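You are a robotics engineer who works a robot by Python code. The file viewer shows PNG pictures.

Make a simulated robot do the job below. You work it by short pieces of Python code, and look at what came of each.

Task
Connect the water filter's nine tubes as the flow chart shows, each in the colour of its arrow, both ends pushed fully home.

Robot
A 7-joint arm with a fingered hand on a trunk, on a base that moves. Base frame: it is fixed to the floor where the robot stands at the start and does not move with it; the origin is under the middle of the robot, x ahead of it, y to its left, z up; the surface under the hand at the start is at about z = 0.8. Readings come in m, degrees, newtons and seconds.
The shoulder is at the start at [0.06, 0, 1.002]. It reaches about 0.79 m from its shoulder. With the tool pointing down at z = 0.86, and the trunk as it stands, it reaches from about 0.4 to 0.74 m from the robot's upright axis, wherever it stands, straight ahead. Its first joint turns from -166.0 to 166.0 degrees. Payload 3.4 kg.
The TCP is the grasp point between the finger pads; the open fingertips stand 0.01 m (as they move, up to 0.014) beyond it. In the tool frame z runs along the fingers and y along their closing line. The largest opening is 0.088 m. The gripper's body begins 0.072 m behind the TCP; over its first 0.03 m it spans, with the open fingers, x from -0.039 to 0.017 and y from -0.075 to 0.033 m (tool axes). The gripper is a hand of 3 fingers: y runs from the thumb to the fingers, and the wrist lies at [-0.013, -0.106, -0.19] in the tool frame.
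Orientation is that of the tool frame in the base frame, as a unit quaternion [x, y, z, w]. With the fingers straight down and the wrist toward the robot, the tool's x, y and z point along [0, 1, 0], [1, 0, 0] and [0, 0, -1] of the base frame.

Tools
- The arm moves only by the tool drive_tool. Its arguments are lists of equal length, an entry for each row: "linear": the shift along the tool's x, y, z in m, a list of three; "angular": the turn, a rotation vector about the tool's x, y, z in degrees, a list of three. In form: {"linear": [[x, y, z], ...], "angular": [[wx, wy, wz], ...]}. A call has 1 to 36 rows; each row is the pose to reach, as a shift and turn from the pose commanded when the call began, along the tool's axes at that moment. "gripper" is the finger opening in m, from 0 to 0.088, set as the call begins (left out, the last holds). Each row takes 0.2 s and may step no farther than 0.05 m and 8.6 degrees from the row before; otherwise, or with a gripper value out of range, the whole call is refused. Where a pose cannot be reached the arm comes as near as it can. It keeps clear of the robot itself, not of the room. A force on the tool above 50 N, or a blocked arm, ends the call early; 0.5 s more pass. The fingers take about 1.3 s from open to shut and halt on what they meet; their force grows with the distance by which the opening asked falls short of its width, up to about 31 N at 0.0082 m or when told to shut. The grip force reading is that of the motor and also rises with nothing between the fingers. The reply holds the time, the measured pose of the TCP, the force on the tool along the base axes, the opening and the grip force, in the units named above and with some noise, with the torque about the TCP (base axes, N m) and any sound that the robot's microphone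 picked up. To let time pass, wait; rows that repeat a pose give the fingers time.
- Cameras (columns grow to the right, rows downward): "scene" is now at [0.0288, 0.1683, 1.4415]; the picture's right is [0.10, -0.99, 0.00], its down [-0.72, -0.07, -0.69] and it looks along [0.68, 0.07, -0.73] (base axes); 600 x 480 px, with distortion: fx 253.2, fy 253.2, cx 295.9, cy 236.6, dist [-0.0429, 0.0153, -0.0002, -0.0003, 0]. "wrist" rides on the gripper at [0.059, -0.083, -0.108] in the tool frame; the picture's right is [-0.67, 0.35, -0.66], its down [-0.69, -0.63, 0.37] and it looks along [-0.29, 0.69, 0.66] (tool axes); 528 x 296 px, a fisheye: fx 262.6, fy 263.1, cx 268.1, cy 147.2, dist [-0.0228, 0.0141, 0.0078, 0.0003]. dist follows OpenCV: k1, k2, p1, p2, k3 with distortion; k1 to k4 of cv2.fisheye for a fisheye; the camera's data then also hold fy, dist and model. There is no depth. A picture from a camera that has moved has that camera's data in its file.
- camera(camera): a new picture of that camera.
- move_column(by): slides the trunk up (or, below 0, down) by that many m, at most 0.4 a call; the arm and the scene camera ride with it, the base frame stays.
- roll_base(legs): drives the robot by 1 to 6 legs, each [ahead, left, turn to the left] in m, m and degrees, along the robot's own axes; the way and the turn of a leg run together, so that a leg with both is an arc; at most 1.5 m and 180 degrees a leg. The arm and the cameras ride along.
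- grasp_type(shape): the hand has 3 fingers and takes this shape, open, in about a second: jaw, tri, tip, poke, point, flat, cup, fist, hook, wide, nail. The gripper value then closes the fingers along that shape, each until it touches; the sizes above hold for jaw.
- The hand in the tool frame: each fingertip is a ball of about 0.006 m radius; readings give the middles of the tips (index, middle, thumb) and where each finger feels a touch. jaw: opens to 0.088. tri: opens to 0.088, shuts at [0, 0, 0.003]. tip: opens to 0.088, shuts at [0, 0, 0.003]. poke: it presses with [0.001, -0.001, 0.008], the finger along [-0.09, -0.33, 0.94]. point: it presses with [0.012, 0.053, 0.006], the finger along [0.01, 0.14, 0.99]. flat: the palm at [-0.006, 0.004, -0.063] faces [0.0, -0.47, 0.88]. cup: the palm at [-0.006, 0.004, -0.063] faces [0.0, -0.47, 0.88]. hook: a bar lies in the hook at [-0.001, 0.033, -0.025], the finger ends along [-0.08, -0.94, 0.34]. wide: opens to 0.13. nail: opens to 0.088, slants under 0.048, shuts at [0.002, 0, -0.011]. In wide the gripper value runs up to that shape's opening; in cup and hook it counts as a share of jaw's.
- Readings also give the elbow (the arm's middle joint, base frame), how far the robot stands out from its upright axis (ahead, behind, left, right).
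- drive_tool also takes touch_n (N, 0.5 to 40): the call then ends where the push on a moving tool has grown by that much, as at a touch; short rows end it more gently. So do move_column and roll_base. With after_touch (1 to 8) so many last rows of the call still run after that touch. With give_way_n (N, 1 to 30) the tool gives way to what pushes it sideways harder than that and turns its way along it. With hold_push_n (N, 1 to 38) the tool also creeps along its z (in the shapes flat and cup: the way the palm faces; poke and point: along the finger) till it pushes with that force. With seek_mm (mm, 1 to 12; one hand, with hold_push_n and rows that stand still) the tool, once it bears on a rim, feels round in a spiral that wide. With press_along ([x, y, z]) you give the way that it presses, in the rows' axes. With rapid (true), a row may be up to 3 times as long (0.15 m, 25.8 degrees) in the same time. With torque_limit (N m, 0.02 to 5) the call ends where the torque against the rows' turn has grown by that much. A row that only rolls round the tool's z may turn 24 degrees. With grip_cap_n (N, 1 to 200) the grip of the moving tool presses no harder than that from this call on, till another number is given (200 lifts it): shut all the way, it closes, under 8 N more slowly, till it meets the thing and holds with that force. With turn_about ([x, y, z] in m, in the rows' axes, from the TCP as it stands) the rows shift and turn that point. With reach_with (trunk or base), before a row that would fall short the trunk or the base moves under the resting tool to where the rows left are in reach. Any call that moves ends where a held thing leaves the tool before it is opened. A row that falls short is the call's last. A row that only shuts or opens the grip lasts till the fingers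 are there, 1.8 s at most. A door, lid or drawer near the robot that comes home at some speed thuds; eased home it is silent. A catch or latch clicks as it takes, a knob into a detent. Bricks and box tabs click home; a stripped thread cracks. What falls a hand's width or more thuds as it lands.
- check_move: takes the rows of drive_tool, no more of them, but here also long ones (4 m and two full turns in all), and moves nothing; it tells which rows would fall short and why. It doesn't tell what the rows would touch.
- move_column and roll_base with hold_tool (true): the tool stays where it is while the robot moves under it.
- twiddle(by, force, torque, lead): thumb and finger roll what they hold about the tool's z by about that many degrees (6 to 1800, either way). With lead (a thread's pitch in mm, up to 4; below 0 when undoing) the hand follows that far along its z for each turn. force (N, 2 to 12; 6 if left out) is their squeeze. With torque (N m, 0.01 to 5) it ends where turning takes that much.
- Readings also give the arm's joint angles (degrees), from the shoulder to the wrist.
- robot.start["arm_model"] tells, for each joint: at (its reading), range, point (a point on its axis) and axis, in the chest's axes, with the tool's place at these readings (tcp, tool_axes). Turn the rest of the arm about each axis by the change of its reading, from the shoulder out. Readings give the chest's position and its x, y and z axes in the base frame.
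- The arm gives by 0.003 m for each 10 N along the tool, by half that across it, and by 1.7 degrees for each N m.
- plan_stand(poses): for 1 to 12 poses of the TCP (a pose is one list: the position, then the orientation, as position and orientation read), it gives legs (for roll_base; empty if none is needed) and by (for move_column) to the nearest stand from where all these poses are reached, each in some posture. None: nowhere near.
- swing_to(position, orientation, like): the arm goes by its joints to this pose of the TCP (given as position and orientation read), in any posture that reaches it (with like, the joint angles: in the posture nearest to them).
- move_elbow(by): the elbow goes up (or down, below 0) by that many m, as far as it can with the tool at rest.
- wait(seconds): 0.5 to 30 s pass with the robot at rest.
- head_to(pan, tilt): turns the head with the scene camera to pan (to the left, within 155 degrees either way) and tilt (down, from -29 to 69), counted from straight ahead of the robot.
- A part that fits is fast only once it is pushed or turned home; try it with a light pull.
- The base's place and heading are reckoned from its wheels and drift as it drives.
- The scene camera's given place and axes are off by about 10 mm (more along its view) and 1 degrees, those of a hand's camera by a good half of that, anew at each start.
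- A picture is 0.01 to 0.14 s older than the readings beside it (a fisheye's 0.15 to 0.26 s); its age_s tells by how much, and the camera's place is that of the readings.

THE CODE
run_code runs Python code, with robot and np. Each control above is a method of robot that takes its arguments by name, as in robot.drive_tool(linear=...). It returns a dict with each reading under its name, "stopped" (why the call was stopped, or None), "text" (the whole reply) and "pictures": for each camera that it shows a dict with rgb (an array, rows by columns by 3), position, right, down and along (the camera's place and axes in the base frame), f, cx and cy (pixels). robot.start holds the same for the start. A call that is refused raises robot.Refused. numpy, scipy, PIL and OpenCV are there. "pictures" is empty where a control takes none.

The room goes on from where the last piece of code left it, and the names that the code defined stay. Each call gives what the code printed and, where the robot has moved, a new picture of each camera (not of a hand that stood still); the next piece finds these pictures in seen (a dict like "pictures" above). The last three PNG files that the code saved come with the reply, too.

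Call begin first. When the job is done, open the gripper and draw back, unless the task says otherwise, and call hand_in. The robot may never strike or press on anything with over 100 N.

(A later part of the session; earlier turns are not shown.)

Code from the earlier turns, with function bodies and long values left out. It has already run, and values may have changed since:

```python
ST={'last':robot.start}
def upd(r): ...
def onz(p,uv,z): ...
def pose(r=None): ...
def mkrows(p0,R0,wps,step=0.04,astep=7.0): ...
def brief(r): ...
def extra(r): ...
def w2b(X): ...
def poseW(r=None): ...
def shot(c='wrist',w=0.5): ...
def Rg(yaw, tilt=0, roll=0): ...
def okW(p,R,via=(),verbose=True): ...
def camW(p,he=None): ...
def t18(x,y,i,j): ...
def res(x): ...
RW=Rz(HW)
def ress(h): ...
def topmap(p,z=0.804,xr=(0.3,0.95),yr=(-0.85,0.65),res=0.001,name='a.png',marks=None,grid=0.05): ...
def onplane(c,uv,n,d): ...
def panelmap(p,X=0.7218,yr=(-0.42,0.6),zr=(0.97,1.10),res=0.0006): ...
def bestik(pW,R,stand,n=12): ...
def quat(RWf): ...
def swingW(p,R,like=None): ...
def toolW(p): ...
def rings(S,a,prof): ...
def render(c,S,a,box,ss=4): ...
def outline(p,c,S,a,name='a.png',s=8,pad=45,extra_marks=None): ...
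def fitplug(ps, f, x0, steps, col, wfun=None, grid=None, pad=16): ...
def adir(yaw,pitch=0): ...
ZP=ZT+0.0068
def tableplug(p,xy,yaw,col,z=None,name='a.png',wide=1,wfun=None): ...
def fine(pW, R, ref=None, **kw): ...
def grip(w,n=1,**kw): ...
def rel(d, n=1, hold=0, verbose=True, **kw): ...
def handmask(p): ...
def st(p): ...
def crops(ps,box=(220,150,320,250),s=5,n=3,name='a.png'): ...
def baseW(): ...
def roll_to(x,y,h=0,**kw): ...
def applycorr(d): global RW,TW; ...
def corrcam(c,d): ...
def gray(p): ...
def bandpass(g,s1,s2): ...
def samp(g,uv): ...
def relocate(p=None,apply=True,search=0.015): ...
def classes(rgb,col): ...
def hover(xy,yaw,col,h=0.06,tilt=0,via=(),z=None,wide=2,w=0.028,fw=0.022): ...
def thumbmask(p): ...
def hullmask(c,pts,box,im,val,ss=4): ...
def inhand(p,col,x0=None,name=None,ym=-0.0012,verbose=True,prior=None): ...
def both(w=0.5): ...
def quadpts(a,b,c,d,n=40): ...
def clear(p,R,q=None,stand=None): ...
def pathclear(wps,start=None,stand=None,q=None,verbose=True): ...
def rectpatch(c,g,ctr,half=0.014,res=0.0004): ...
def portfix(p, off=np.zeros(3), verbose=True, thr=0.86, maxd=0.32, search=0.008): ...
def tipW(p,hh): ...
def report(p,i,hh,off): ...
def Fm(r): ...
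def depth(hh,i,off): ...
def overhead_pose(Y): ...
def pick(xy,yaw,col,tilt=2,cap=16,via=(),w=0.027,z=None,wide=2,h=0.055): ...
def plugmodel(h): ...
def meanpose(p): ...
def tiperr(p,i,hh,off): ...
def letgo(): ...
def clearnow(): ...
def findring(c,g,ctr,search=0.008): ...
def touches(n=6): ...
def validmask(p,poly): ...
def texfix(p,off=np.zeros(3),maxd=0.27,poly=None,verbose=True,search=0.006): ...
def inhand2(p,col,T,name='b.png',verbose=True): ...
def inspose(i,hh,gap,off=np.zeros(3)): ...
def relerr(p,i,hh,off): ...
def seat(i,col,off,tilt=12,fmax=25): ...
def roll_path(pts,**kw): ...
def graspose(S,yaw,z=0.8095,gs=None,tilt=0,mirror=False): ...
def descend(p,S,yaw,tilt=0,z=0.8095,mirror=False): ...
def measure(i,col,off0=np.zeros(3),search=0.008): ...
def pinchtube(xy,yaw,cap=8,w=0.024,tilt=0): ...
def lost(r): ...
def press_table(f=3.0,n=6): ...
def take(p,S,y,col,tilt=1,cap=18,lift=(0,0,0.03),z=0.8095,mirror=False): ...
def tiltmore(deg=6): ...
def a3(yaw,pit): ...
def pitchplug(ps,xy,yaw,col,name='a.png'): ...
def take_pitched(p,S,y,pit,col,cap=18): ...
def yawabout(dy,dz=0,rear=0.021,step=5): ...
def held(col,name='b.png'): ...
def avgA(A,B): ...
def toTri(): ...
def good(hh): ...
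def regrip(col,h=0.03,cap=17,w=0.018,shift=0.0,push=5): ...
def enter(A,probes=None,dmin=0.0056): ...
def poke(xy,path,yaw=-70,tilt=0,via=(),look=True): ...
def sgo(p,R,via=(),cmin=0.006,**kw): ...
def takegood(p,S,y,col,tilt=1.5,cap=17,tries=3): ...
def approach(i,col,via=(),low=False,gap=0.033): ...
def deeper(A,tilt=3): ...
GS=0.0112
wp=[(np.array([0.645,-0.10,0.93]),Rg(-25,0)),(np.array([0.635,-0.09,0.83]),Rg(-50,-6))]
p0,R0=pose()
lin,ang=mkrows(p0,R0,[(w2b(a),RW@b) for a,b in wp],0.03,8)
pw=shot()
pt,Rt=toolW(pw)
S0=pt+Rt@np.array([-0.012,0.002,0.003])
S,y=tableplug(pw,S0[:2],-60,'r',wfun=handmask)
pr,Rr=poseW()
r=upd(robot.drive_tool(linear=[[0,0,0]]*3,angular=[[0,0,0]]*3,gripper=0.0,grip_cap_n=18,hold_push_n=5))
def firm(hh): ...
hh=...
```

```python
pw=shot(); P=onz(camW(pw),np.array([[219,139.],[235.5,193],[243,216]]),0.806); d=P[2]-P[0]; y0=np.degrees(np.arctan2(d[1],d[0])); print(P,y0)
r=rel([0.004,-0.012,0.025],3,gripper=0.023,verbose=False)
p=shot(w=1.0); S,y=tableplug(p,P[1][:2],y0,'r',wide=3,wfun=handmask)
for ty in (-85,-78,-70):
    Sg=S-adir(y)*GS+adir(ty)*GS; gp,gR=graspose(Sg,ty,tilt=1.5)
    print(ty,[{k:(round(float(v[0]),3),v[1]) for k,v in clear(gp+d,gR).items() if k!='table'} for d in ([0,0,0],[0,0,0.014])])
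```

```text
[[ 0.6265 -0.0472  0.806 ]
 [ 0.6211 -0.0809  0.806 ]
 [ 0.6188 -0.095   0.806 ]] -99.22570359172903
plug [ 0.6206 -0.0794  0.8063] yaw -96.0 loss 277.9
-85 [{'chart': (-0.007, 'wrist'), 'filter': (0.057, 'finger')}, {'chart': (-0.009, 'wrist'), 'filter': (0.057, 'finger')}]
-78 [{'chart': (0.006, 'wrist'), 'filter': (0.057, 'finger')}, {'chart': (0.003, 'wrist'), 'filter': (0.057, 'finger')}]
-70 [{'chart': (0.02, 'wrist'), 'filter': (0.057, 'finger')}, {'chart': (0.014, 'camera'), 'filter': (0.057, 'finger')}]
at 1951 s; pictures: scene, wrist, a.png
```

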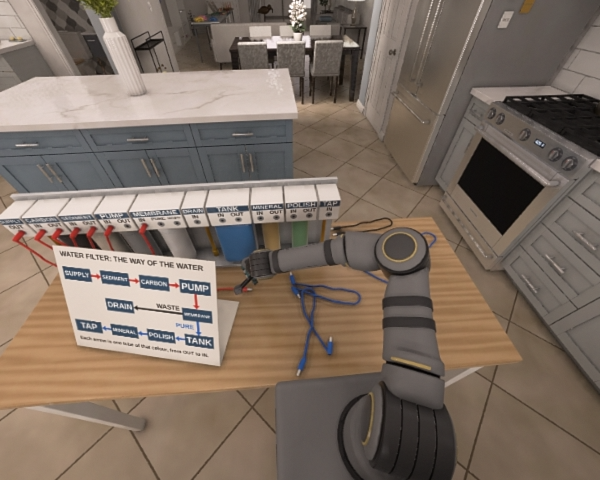

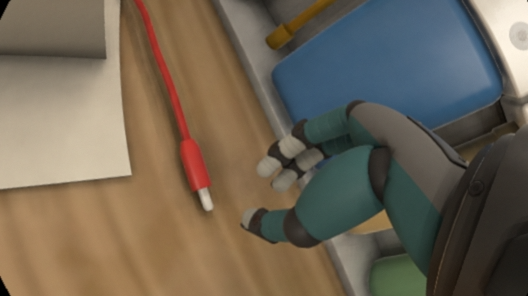

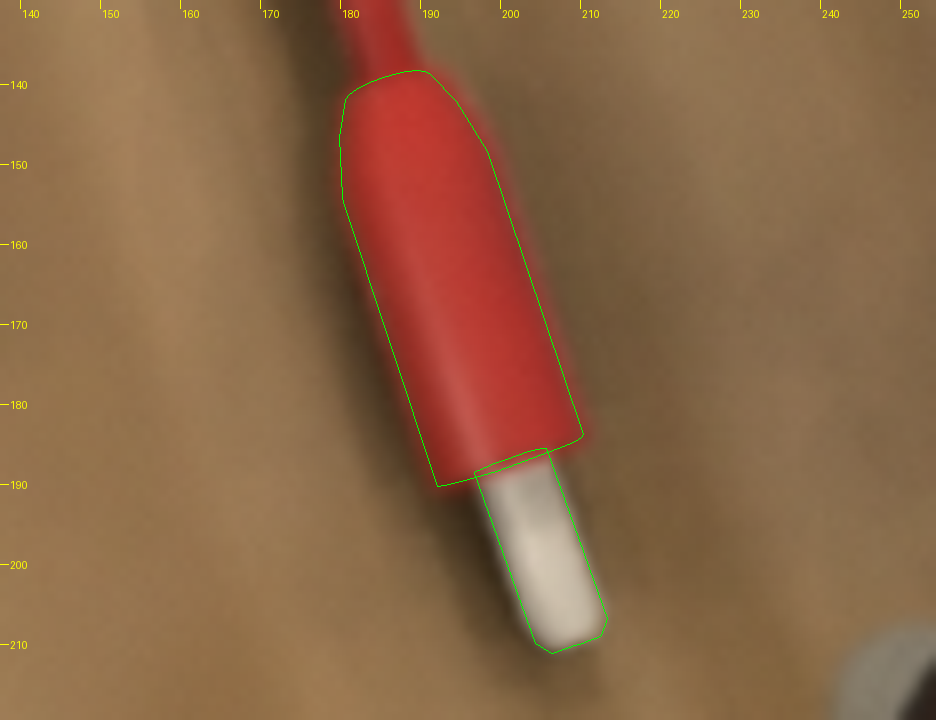

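```python
G=S-adir(y)*0.010; gp=np.array([G[0],G[1],0.8115]); gR=Rg(-70,1.5)
grip(0.027,1)
r=sgo(gp+[0,0,0.013],gR,step=0.012,hold=1,verbose=False,touch_n=4)
r=rel([0,0,-0.0135],5,touch_n=2.0)
pr,_=poseW()
r=sgo(np.array([0.660,pr[1]+0.001,max(pr[2],0.811)]),Rg(-76,1.5),step=0.005,astep=2,touch_n=4)
r=rel([-0.004,0,0.0],1,verbose=False); r=rel([0,-0.012,0.024],3,verbose=False); r=rel([0,-0.014,0.008],2,verbose=False)
p=shot(w=1.0); S,y=tableplug(p,(0.654,-0.079),-86,'r',wide=3,wfun=handmask)
```

```text
t=1951.7 p=[0.6445 0.1473 0.8428] F=[0.6, -0.4, 0.0] w=0.0274 ff=0.0 q=[21.9, 71.4, 67.2, 104.6, -116.1, 46.3, 71.9] stopped=None [[0.0065, 0.019, 0.0027], [-0.0066, 0.0184, 0.0031], [0.0, -0.0194, 0.0021]] ['mean force: [0.2, -0.15, -0.09]', "joints allow a turn about the tool's z of: [120.0, -120.0]"]
t=1955.2 W=[ 0.6204 -0.0688  0.8103] F=[0.4 0.7 1.9] w=0.0279 ff=0.3 ['touch: [[0.0104, 0.0201, 0.0101], -, -]']
t=1957.4 p=[0.6534 0.1831 0.8114] F=[0.5, 0.3, 0.4] w=0.0280 ff=0.0 q=[9.7, 78.0, 64.2, 91.5, -118.9, 54.5, 83.4] stopped=None err mm [-0.4 -2.   0.4] deg 0.5 ["joints allow a turn about the tool's z of: [80.0, -40.0]"]
plug [ 0.6545 -0.0768  0.8063] yaw -86.8 loss 445.0
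at 1961 s; pictures: scene, wrist, a.png
```

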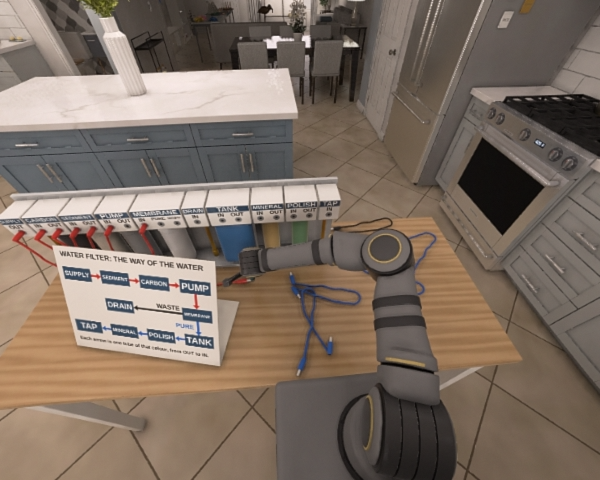

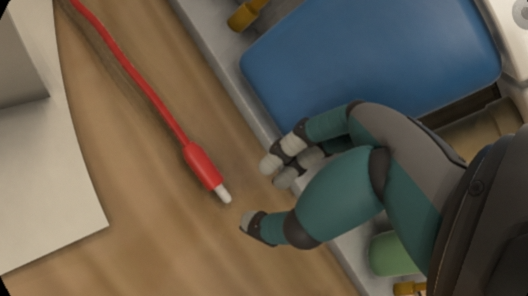

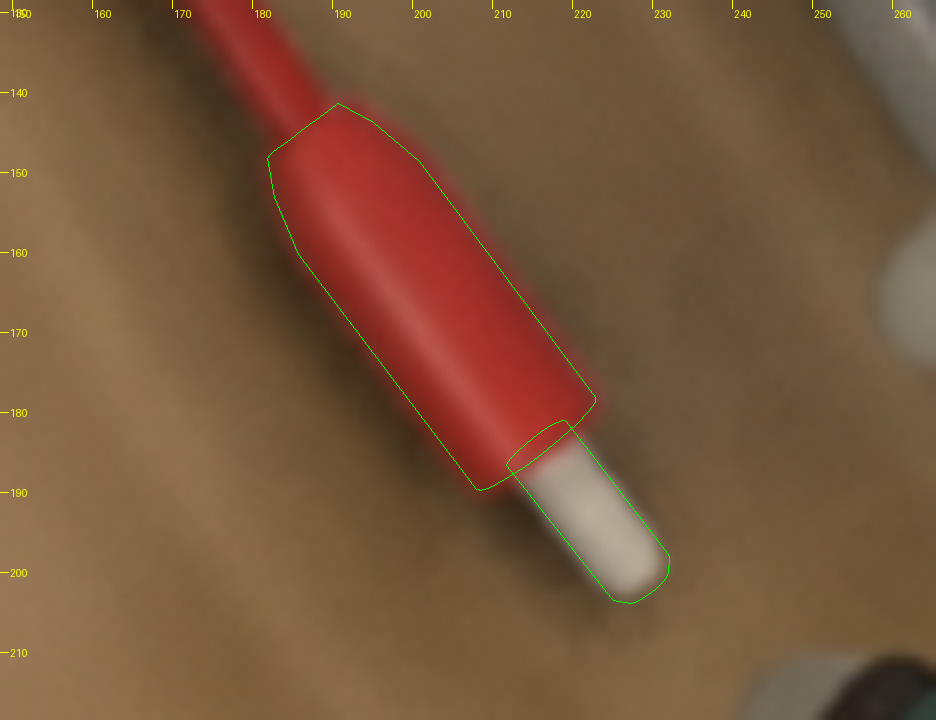

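```python
ty=-81; Sg=S-adir(y)*GS+adir(ty)*GS
grip(0.022,1)
gp,gR=graspose(Sg,ty,tilt=1.5); w,_,_=pathclear([(gp+[0,0,0.013],gR),(gp,gR)])
if min(w['chart'][0],w['filter'][0])>0.005:
    hh=take(p,Sg,ty,'r',tilt=1.5,cap=18,lift=(0,0,0.012))
    for k in range(3):
        if hh is None or firm(hh): break
        hh=regrip('r',h=0.012,w=0.020,cap=18,shift=float(np.clip(hh['x'][0]+0.0115,-0.003,0.003)))
```

```text
t=1962.2 p=[0.6597 0.16   0.841 ] F=[-0.1, -0.2, -0.6] w=0.0206 ff=0.0 q=[16.5, 73.6, 67.3, 98.5, -116.5, 55.2, 81.8] stopped=None [[0.0075, 0.0168, 0.004], [-0.008, 0.017, 0.0027], [0.0, -0.0173, 0.0015]] ['mean force: [-0.32, -0.22, 0.13]', "joints allow a turn about the tool's z of: [90.0, -110.0]"]
clear {'chart': (np.float64(0.005), 'wrist', [0.65, -0.07, 0.82]), 'filter': (np.float64(0.025), 'finger', [0.65, -0.07, 0.81]), 'table': (np.float64(0.015), 'thumb', [0.65, -0.07, 0.81])} ik err 0.000 margin 39 [   8.   79.   64.   92. -120.   59.   90.]
at 1962 s; pictures: scene, wrist
```

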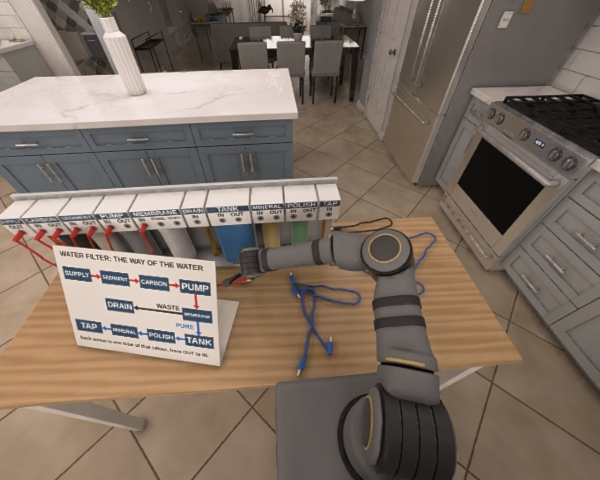

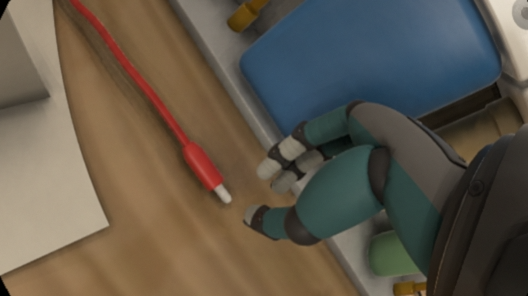

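```python
ty=-76; Sg=S-adir(y)*GS+adir(ty)*GS
gp,gR=graspose(Sg,ty,tilt=1.5); w,_,_=pathclear([(gp+[0,0,0.013],gR),(gp,gR)])
if min(w['chart'][0],w['filter'][0])>0.008:
    hh=take(p,Sg,ty,'r',tilt=1.5,cap=18,lift=(0,0,0.012))
    for k in range(3):
        if hh is None or firm(hh): break
        hh=regrip('r',h=0.012,w=0.020,cap=18,shift=float(np.clip(hh['x'][0]+0.0115,-0.003,0.003)))
```

```text
clear {'chart': (np.float64(0.013), 'wrist', [0.65, -0.07, 0.82]), 'filter': (np.float64(0.025), 'finger', [0.65, -0.07, 0.81]), 'table': (np.float64(0.015), 'thumb', [0.65, -0.07, 0.81])} ik err 0.000 margin 40 [   9.   78.   64.   93. -120.   55.   85.]
{'chart': (0.018, 'wrist'), 'filter': (0.025, 'finger'), 'table': (0.015, 'thumb')}
  lateral err [-0.5  0.1] h 0.0120
t=1965.7 W=[ 0.6543 -0.0661  0.8105] F=[-0.8  0.2  0.8] w=0.0210 ff=0.1 ["stopped in row 6: the force on the tool changed by as much as was asked; the commanded pose now lies on the row's line, as far along as the tool got"]
  on table z 0.8092 Fz 3.3 [[0.0112, 0.0164, 0.01], None, None]
  t=1972.9 w=0.0082 ff=17.7 ti
  in hand: shoulder -9.7 z 3.1 pitch 3.1 kink 7 | touch y -1.7 z 2.8 yaw 3.0 pitch 3.5 tip [-25.7  -3.    4. ] loss 22
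  grip good
at 1973 s; pictures: scene, wrist, b.png
```

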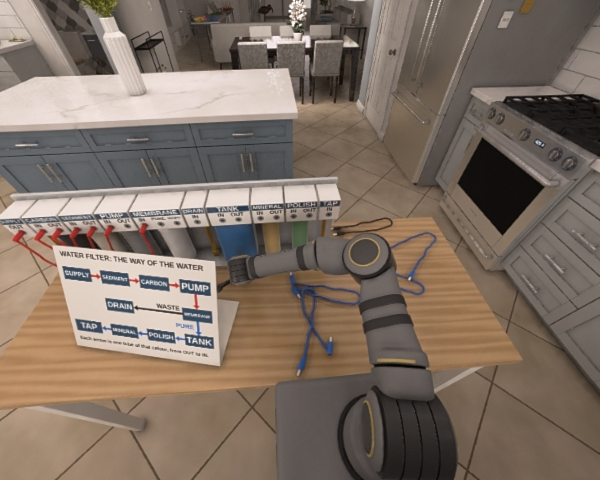

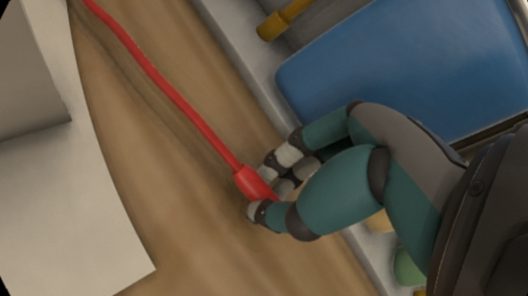

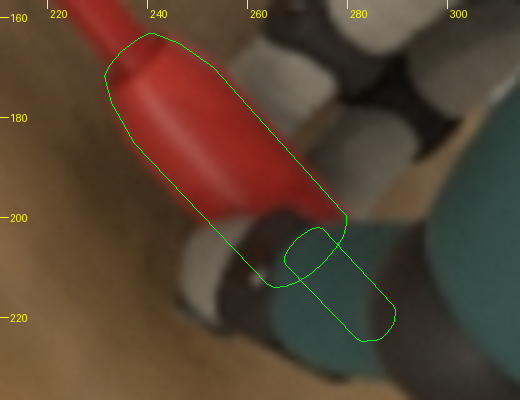

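```python
wp=[(np.array([0.645,-0.10,0.835]),Rg(-55,1.5)),(np.array([0.615,-0.14,0.85]),Rg(0,1.5)),(np.array([0.605,-0.14,0.85]),Rg(20,1.5))]
pathclear(wp)
r=sgo(*wp[-1],via=wp[:-1],step=0.02,astep=7,hold=1)
hh=held('r'); good(hh)
```

```text
clear {'chart': (np.float64(0.032), 'wrist', [0.65, -0.08, 0.82]), 'filter': (np.float64(0.021), 'wrist', [0.6, -0.14, 0.85]), 'table': (np.float64(0.03), 'thumb', [0.65, -0.08, 0.82])} ik err 0.000 margin 26 [ 32.  92.  83.  86. -59.  63. -66.]
t=1976.4 p=[0.6296 0.0962 0.849 ] F=[-0.3, -0.8, 0.7] w=0.0080 ff=17.8 q=[32.9, 93.3, 84.0, 86.0, -59.4, 63.8, -66.8] stopped=None err mm [ 1.  -1.7 -1. ] deg 0.6 ['touch: [[0.0071, 0.0063, 0.0025], [-0.0081, 0.0041, 0.0032], [0.0002, -0.0082, 0.0026]]', "joints allow a turn about the tool's z of: [40.0, -110.0]"]
  t=1977.5 w=0.0080 ff=17.1 ti
  in hand: shoulder -10.2 z 2.6 pitch 7.5 kink 33 | touch y -1.9 z 2.4 yaw 2.7 pitch -1.9 tip [-26.   -3.1   4.6] loss 3
  GRIP DOUBTFUL
at 1978 s; pictures: scene, wrist, b.png
```

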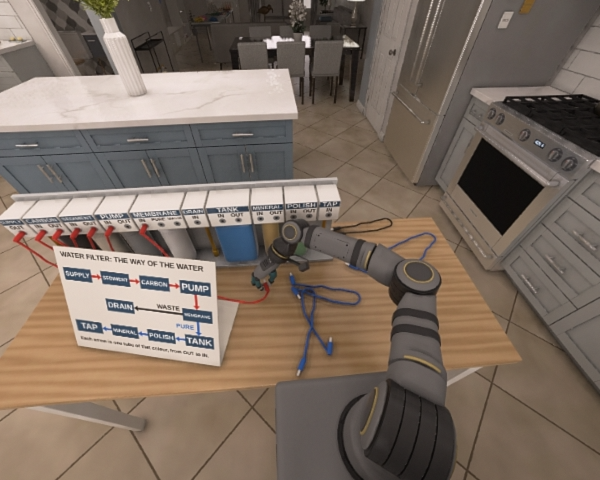

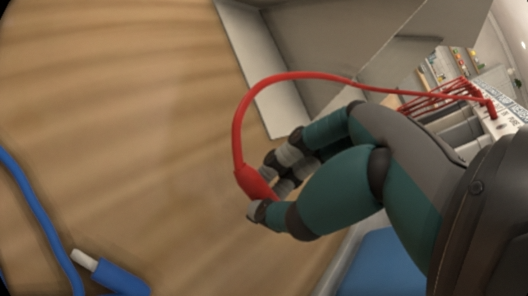

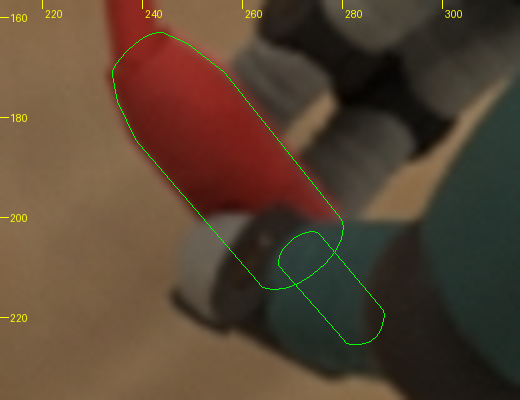

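```python
ps=[]
for k in range(3):
    r=rel([0,-0.025,0.005],3,touch_n=2.0)
    hh=held('r'); ps.append(shot())
    if hh is None or r['stopped'] or abs(np.degrees(0)+hh['x'][3])>60: break
crops(ps,box=(180,60,340,230),s=3,name='a.png',n=3)
```

```text
t=1979.1 W=[ 0.6046 -0.1662  0.8554] F=[-0.4 -0.2  1.3] w=0.0080 ff=17.1 ['touch: [[0.007, 0.0061, 0.0031], [-0.008, 0.0048, 0.0032], [0.0, -0.0075, 0.002]]']
  t=1980.3 w=0.0089 ff=18.0 ti
  in hand: shoulder -11.0 z 3.2 pitch 5.7 kink 34 | touch y -1.3 z 2.7 yaw 4.9 pitch 0.4 tip [-26.8  -3.6   4.7] loss 3
t=1982.5 W=[ 0.6047 -0.19    0.8605] F=[-0.6  1.3  0.5] w=0.0089 ff=17.7 ['touch: [[0.0074, 0.0059, 0.002], [-0.0078, 0.0052, 0.003], [-0.0011, -0.0073, 0.0024]]']
  t=1984.7 w=0.0085 ff=12.6 ti
  in hand: shoulder -11.1 z -6.5 pitch 56.0 kink 1 | touch y -1.6 z 2.4 yaw 5.8 pitch 5.0 tip [-20.7  -4.3  15.1] loss 47
t=1987.1 W=[ 0.6081 -0.2148  0.8646] F=[-0.5  0.9  1. ] w=0.0067 ff=18.2 ['touch: [[0.0061, 0.005, -0.0024], [-0.0056, 0.0051, 0.0035], [0.0014, -0.0058, 0.0021]]']
  t=1988.1 w=0.0064 ff=18.0 ti
  in hand: shoulder -9.4 z -5.1 pitch 57.6 kink -52 | touch y -0.7 z 1.2 yaw 0.6 pitch 45.7 tip [-19.   -1.   14.7] loss 83
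at 1989 s; pictures: scene, wrist, b.png, a.png
```

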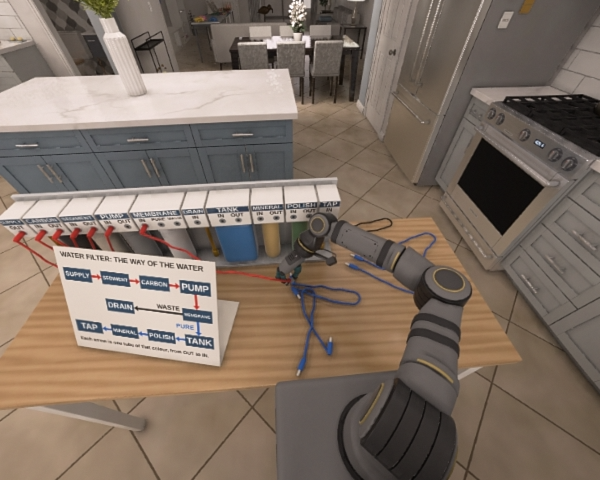

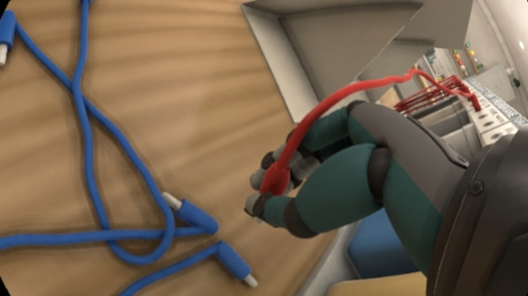

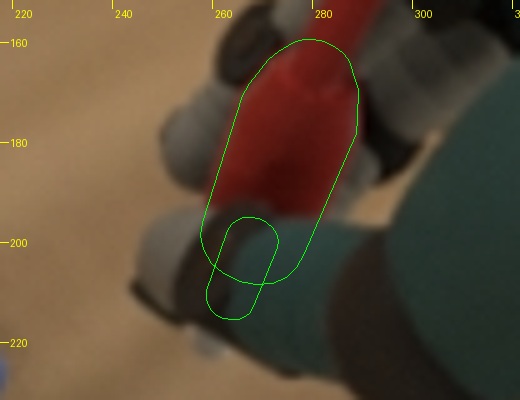

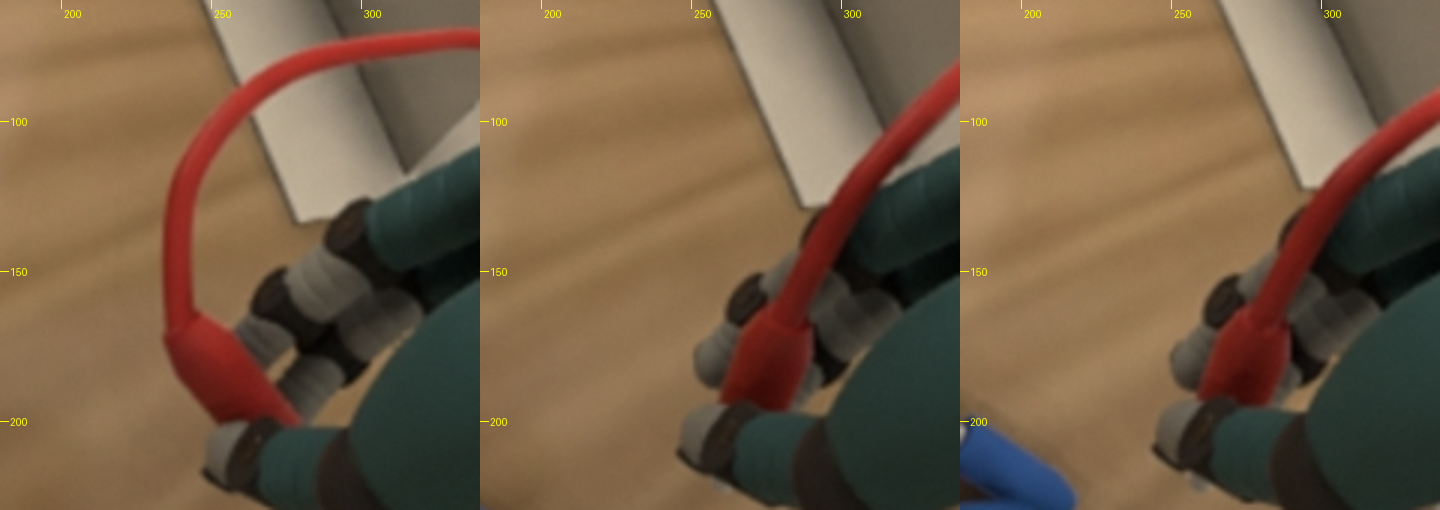

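```python
wp=[(np.array([0.625,-0.14,0.86]),Rg(-25,5)),(np.array([0.645,-0.085,0.838]),Rg(-62,10))]
pathclear(wp)
r=sgo(*wp[-1],via=wp[:-1],step=0.025,astep=8,hold=0)
r=rel([0,0,-0.018],5,touch_n=2.0)
grip(0.028,2)
r=sgo(np.array([0.65,-0.115,0.86]),Rg(-55,2),step=0.02,hold=1,verbose=False)
pa=shot(w=1.0); topmap(pa,z=0.806,xr=(0.56,0.74),yr=(-0.14,0.04),res=0.0003,name='a.png',grid=0.02)
```

```text
clear {'chart': (np.float64(0.022), 'wrist', [0.64, -0.08, 0.84]), 'filter': (np.float64(0.031), 'wrist', [0.61, -0.2, 0.86]), 'table': (np.float64(0.043), 'thumb', [0.64, -0.08, 0.84])} ik err 0.000 margin 27 [  12.   68.   61.  100. -116.   50.   73.]
t=1990.8 p=[0.6443 0.1169 0.8545] F=[-0.1, 0.3, 1.2] w=0.0002 ff=18.0 q=[31.3, 67.0, 67.1, 107.8, -96.6, 29.8, 26.2] stopped=stopped in row 9: the held thing left the tool; the commanded pose is now the measured one err mm [ -1.7 -46.7  16.5] deg 28.9 ["joints allow a turn about the tool's z of: [0.0, 0.0]", 'stopped in row 9: the held thing left the tool; the commanded pose is now the measured one']
t=1992.8 W=[ 0.6267 -0.1278  0.8353] F=[-0.3  0.6 -0.9] w=0.0000 ff=18.2 ['touch: [-, -, [-0.0001, -0.0089, -0.0337]]']
t=1994.3 p=[0.6445 0.1169 0.8352] F=[0.7, 0.3, 0.8] w=0.0278 ff=0.1 q=[30.2, 68.6, 64.8, 107.1, -99.8, 28.3, 28.1] stopped=None [[0.0075, 0.0199, 0.004], [-0.0067, 0.0198, 0.0036], [-0.0001, -0.0209, 0.0022]] ['mean force: [-0.03, 0.03, 0.02]', "joints allow a turn about the tool's z of: [0.0, 0.0]"]
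at 1997 s; pictures: scene, wrist, a.png
```

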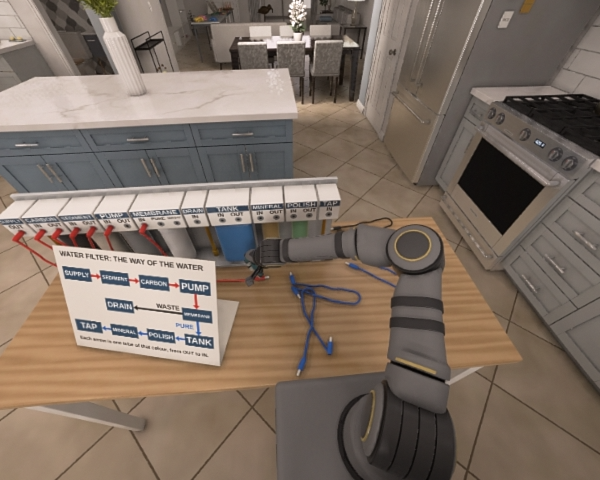

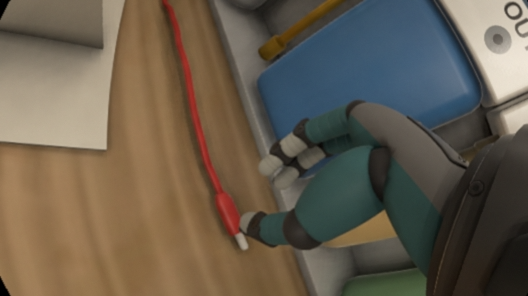

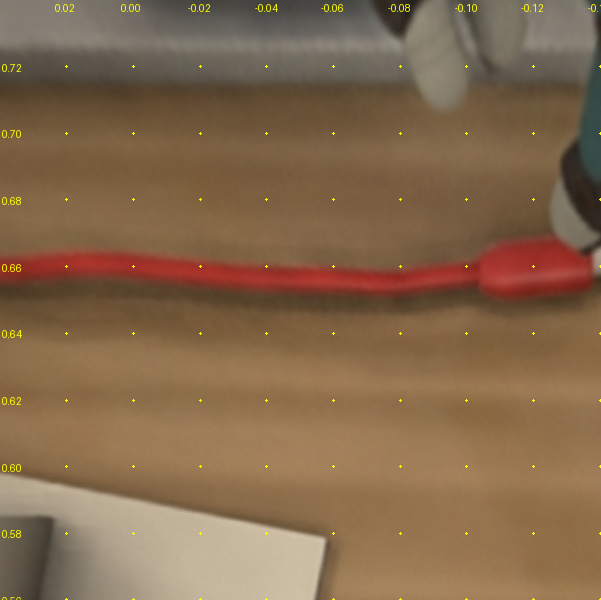

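```python
pa=poke((0.670,-0.082),[(0.64,-0.084),(0.608,-0.088)],yaw=-20,tilt=5)
topmap(pa,z=0.806,xr=(0.56,0.72),yr=(-0.18,-0.02),res=0.0003,name='a.png',grid=0.02)
```

```text
clear {'chart': (np.float64(0.064), 'camera', [0.65, -0.11, 0.86]), 'filter': (np.float64(0.025), 'palm', [0.67, -0.08, 0.81]), 'table': (np.float64(0.014), 'thumb', [0.61, -0.09, 0.81])} ik err 0.000 margin 32 [ 26.  77.  65. 102. -91.  26.   7.]
t=2003.7 W=[ 0.6713 -0.0839  0.8104] F=[ 1.2 -0.4  1.4] w=0.0000 ff=0.1 ['touch: [[0.0044, 0.0032, 0.0092], -, -]', "stopped in row 6: the force on the tool changed by as much as was asked; the commanded pose now lies on the row's line, as far along as the tool got"]
at 2012 s; pictures: scene, wrist, b.png, a.png
```

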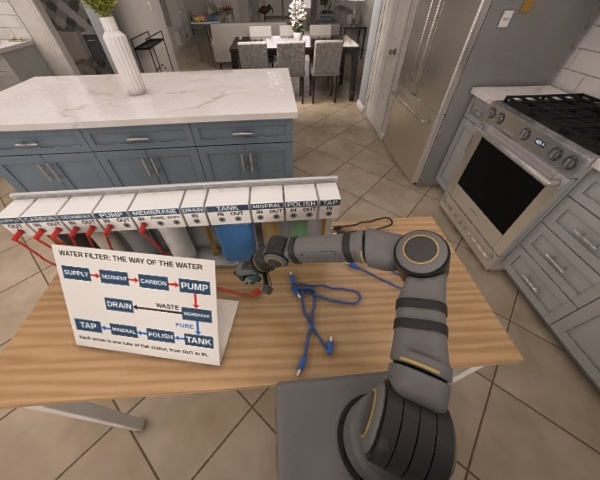

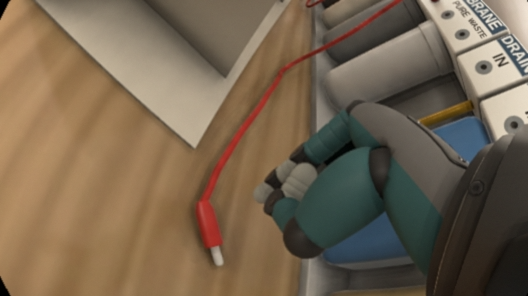

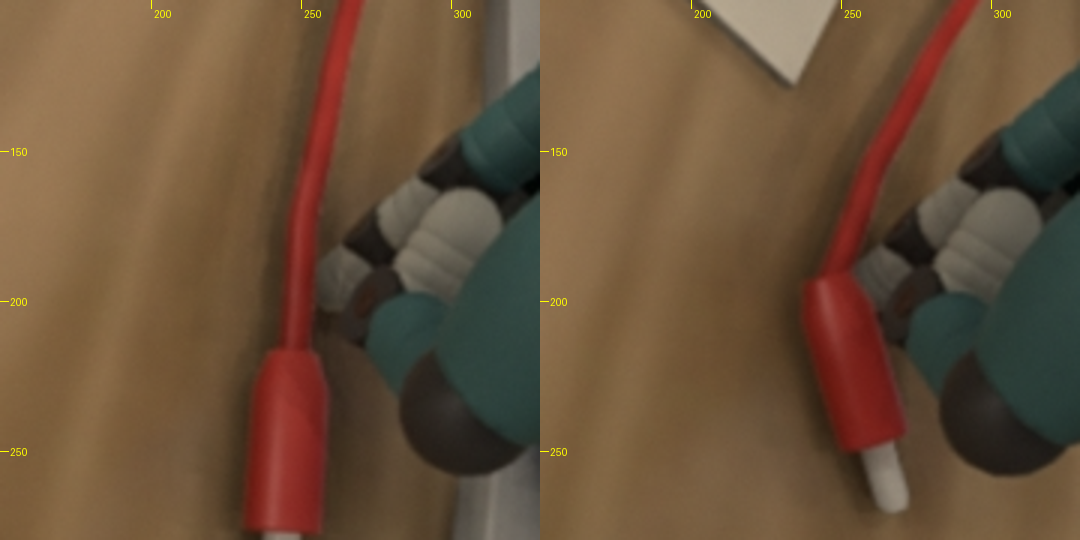

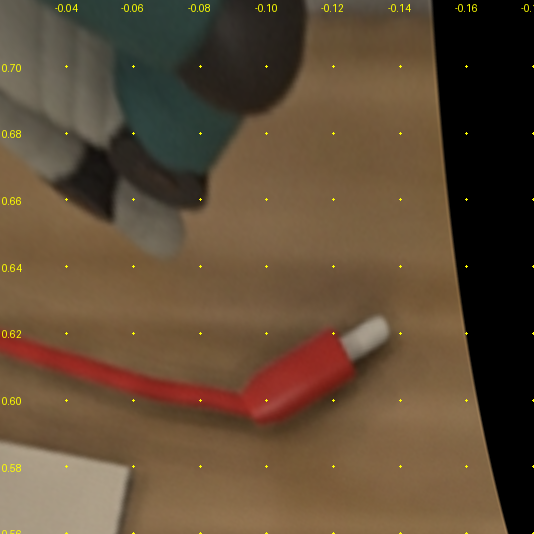

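```python
import inspect
r=robot.grasp_type(shape='tri')
print(r['text'][:600])
print(poseW(), baseW())
```

```text
time: 2012.8
position: [0.6149, 0.1425, 0.8586]
orientation: [-0.011, 0.999, 0.001, 0.045]
wrist_force: [-0.2, -0.7, -0.7]
ft_torque: [-0.01, -0.03, 0.01]
width: 0.0796
finger_force: 0.0
shape: tri
fingertips: [[0.0068, 0.0456, 0.0029], [-0.0082, 0.0459, 0.0028], [0.001, -0.0483, 0.0027]]
joint angles: [29.6, 71.8, 71.2, 104.6, -83.1, 30.9, 2.4]
elbow: [0.5819, -0.2567, 1.1573]
trunk travel left (down, up): [-0.56, 0.03]
robot x, y, heading: [0.2801, -0.2715, 21.4]
stands out: [0.502, 0.257, 0.324, 0.276]
chest position: [0.2742, -0.2725, 1.0875]
chest axes: [[0.9313, 0.3642, 0.0], [-0.3642, 0
(array([ 0.6083, -0.0934,  0.8586]), array([[-0.9361,  0.3414,  0.0849],
       [ 0.3401,  0.9399, -0.0298],
       [-0.0899,  0.001 , -0.9959]])) [ 0.1405 -0.3569  0.1325]
at 2013 s; pictures: scene, wrist
```

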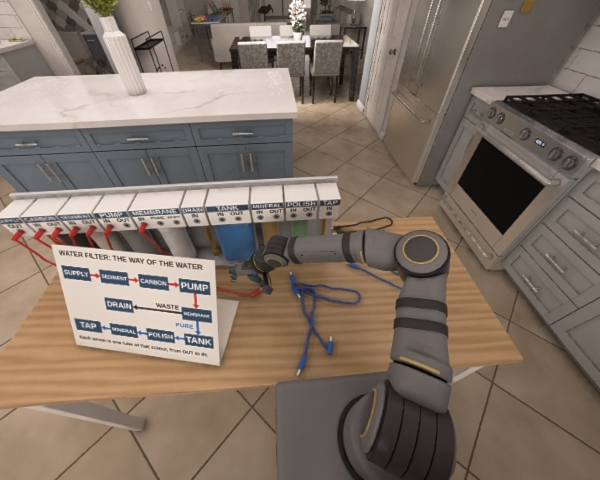

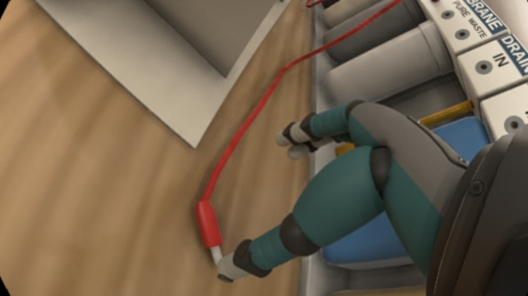

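```python
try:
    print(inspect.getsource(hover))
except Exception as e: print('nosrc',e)
grip(0.023)
p=shot('wrist')
res=tableplug(p,(0.614,-0.123),-58,'r',3,wfun=handmask)
print(res)
for yw in (-58,-50,-65):
    P,R=graspose(np.array([0.614,-0.123,ZP]),yw,1.5,False)
    print(yw,P,clear(P,R),clear(P+[0,0,0.04],R),okW(P,R))
```

```text
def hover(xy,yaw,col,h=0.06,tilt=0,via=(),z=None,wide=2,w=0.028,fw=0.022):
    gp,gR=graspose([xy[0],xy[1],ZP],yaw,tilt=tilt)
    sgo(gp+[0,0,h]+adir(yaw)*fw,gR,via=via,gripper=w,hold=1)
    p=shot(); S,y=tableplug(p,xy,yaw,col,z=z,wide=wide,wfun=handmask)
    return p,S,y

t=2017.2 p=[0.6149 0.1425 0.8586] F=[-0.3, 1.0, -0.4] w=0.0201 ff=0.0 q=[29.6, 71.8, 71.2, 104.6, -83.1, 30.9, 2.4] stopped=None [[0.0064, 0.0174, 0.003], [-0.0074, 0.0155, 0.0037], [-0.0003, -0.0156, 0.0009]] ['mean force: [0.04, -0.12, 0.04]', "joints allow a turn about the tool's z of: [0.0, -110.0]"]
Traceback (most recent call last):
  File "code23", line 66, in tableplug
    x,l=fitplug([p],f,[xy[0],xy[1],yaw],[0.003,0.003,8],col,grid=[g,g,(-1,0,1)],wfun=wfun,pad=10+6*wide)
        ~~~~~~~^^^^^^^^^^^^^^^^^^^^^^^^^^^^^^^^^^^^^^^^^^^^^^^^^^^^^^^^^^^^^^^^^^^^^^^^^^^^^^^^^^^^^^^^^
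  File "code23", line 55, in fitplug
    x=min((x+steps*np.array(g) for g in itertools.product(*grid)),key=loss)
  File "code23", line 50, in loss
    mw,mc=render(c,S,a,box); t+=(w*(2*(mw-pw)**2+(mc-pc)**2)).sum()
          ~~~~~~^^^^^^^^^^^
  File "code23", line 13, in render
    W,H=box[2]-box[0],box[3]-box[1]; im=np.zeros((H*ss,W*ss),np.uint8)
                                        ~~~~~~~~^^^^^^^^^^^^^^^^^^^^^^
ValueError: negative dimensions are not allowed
at 2018 s; pictures: scene, wrist
```

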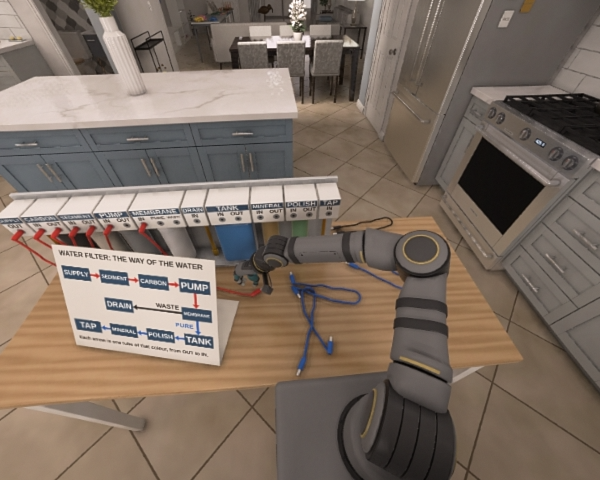

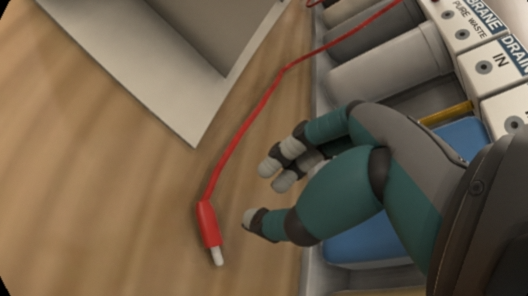

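```python
p=shot()
S,y=tableplug(p,(0.614,-0.123),-58,'r',wide=3,wfun=handmask)
P,R=graspose(S,y,tilt=1.5)
print(P,clear(P,R),clear(P+[0,0,0.045]+adir(y)*0.022,R))
```

```text
plug [ 0.6141 -0.1225  0.8063] yaw -57.4 loss 268.0
[ 0.6081 -0.113   0.8095] {'chart': (np.float64(0.05340683847323885), 'camera'), 'filter': (np.float64(0.07230412726794958), 'finger'), 'table': (np.float64(0.014994859874633346), 'thumb')} {'chart': (np.float64(0.06282710134842054), 'camera'), 'filter': (np.float64(0.061262400016788295), 'finger'), 'table': (np.float64(0.059994859874633384), 'thumb')}
at 2018 s; pictures: scene, wrist, a.png
```

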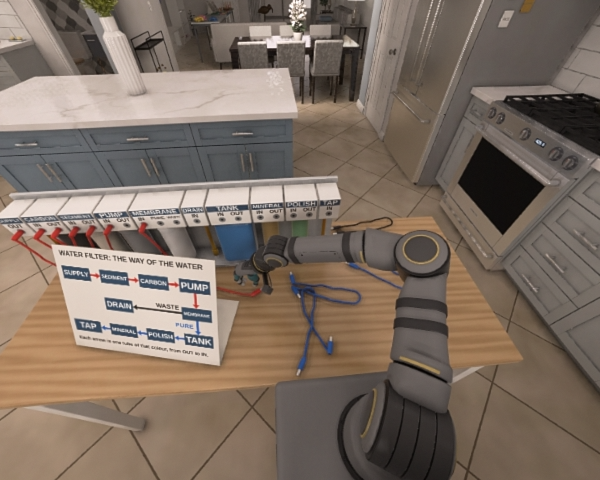

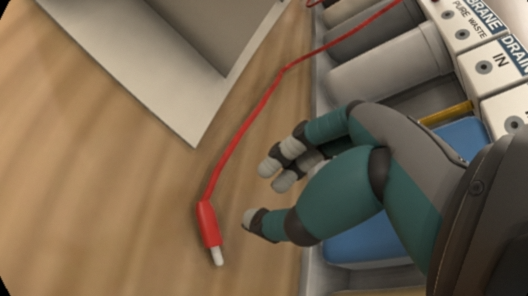

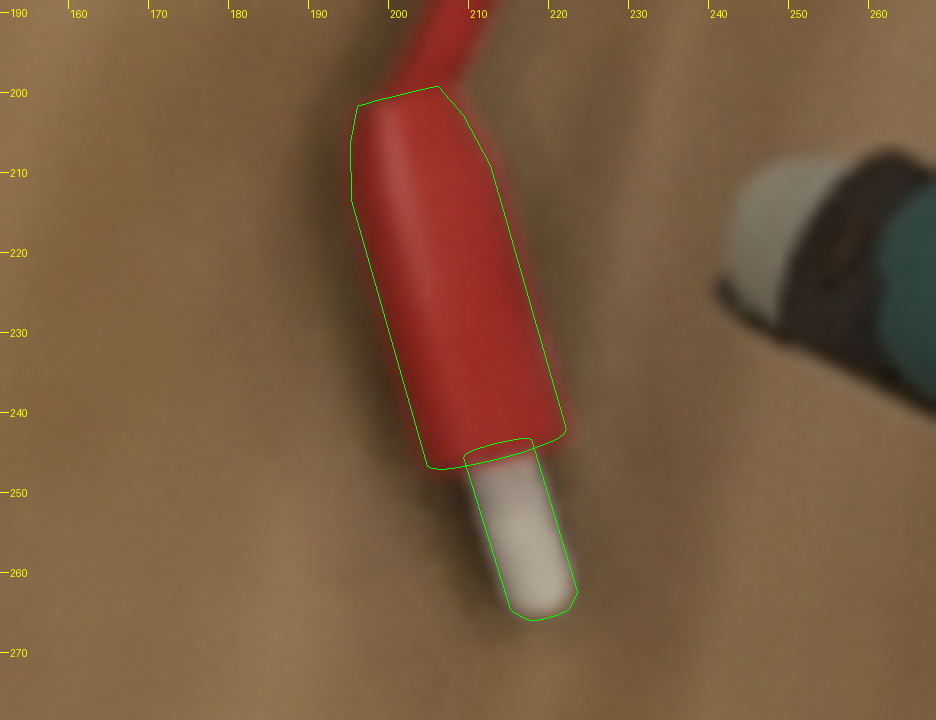

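```python
p,S,y=hover(S[:2],y,'r',h=0.045,tilt=1.5,w=0.023)
hh=takegood(p,S,y,'r')
```

```text
t=2019.9 p=[0.6398 0.1115 0.8558] F=[-0.2, -0.6, 0.2] w=0.0218 ff=0.0 q=[29.5, 63.1, 66.6, 112.8, -111.4, 37.9, 67.0] stopped=None err mm [0.3 0.4 1.3] deg 0.4 ["joints allow a turn about the tool's z of: [160.0, -20.0]"]
plug [ 0.6144 -0.1228  0.8063] yaw -57.3 loss 226.8
{'chart': (0.054, 'camera'), 'filter': (0.072, 'finger'), 'table': (0.015, 'thumb')}
  lateral err [ 1.5 -1.8] h 0.0116
t=2023.9 W=[ 0.6076 -0.1144  0.8109] F=[0.1 0.3 0.2] w=0.0219 ff=0.2 ["stopped in row 6: the force on the tool changed by as much as was asked; the commanded pose now lies on the row's line, as far along as the tool got"]
  on table z 0.8109 Fz 3.5 [[0.0115, 0.0184, 0.0095], None, [0.0032, -0.0207, 0.0096]]
  t=2030.4 w=0.0069 ff=17.1 ti
  in hand: shoulder -11.4 z 3.9 pitch 6.5 kink 44 | touch y -1.7 z 3.1 yaw 1.3 pitch 0.7 tip [-27.3  -2.3   5.5] loss 9
  GRIP DOUBTFUL
  on table z 0.8095 Fz 4.7 [[0.0111, 0.0147, 0.0099], None, [0.0021, -0.0187, 0.0102]]
  closed w 0.0068 [[0.0073, 0.0088, 0.0033], [-0.008, 0.0087, 0.0027], [0.0, -0.0116, 0.0031]]
  t=2042.3 w=0.0062 ff=17.0 ti
  in hand: shoulder -12.8 z 3.7 pitch 1.9 kink 49 | touch y -1.4 z 2.9 yaw 0.5 pitch 3.6 tip [-28.8  -1.7   4. ] loss 11
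  GRIP DOUBTFUL
  on table z 0.8104 Fz 3.0 [None, [-0.0068, 0.0053, 0.0036], [0.002, -0.0152, 0.0089]]
  closed w 0.0098 [[0.007, 0.0108, 0.0032], [-0.0071, 0.0093, 0.0029], [0.0017, -0.0104, 0.002]]
  t=2053.5 w=0.0093 ff=16.9 ti
  in hand: shoulder -12.7 z 3.7 pitch 4.5 kink 48 | touch y -0.5 z 2.7 yaw 2.7 pitch -1.7 tip [-28.6  -1.8   4.4] loss 8
  grip good
at 2054 s; pictures: scene, wrist, a.png, b.png
```

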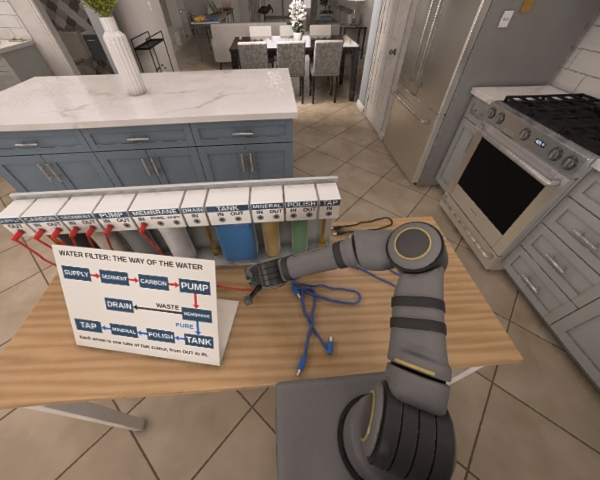

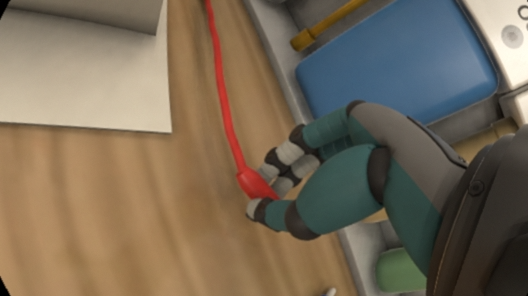

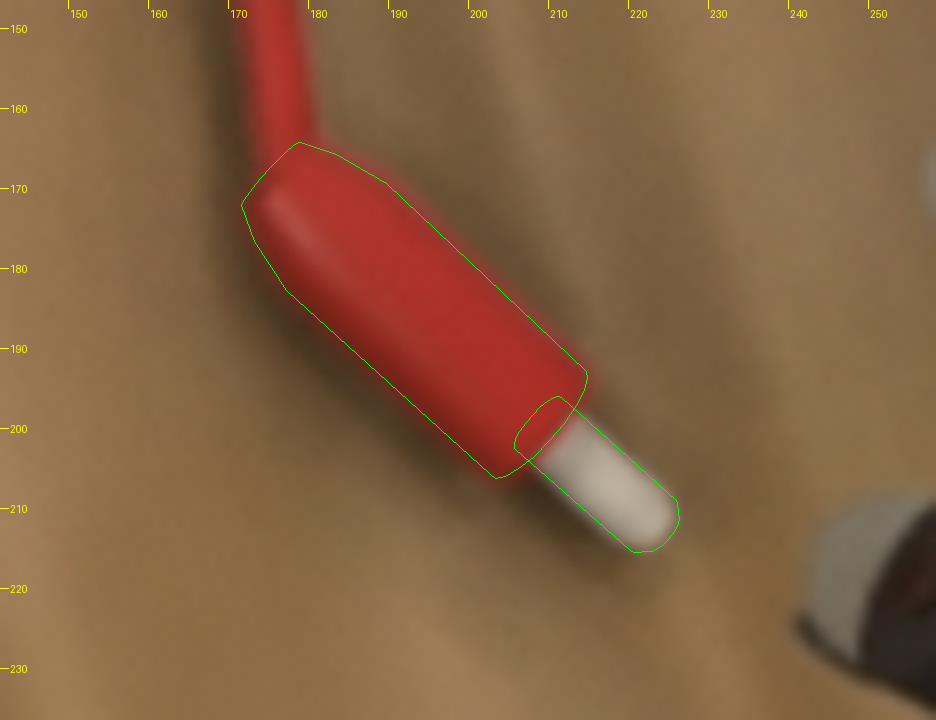

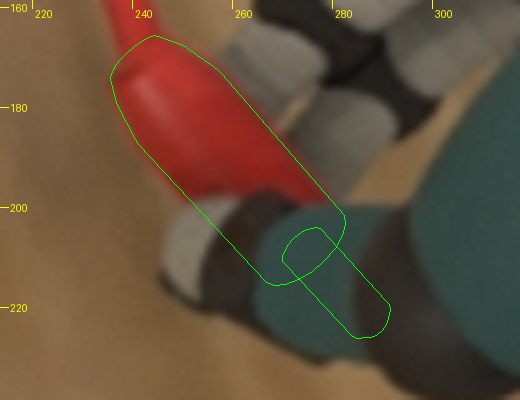

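```python
via=[(np.array([0.625,-0.10,0.89]),Rg(-40,1.5)),(np.array([0.64,-0.09,0.96]),Rg(-15,1))]
pathclear(via+[(np.array([0.645,-0.08,1.04]),Rg(0,0))])
sgo(np.array([0.645,-0.08,1.04]),Rg(0,0),via=via,step=0.015,astep=5,hold=1)
hh=held('r')
```

```text
clear {'chart': (np.float64(0.053), 'camera', [0.62, -0.11, 0.86]), 'filter': (np.float64(0.043), 'palm', [0.64, -0.09, 0.98]), 'table': (np.float64(0.07), 'thumb', [0.62, -0.11, 0.86])} ik err 0.000 margin 37 [ 20.  73.  95.  70. -53.  71. -39.]
t=2057.3 p=[0.6443 0.1673 1.0392] F=[-0.8, -0.6, -0.5] w=0.0093 ff=17.2 q=[20.0, 73.7, 95.8, 70.4, -53.7, 71.1, -38.7] stopped=None err mm [ 0.1 -1.  -0.8] deg 0.4 ['touch: [[0.0084, 0.0077, 0.0031], [-0.0059, 0.0063, 0.0031], [-0.0002, -0.0077, 0.002]]', "joints allow a turn about the tool's z of: [160.0, -30.0]"]
  t=2058.3 w=0.0096 ff=17.6 ti
  in hand: shoulder -13.9 z 4.0 pitch 4.2 kink -67 | touch y -0.5 z 2.6 yaw 2.7 pitch -2.5 tip [-29.8  -1.9   4.4] loss 18
at 2058 s; pictures: scene, wrist, b.png
```

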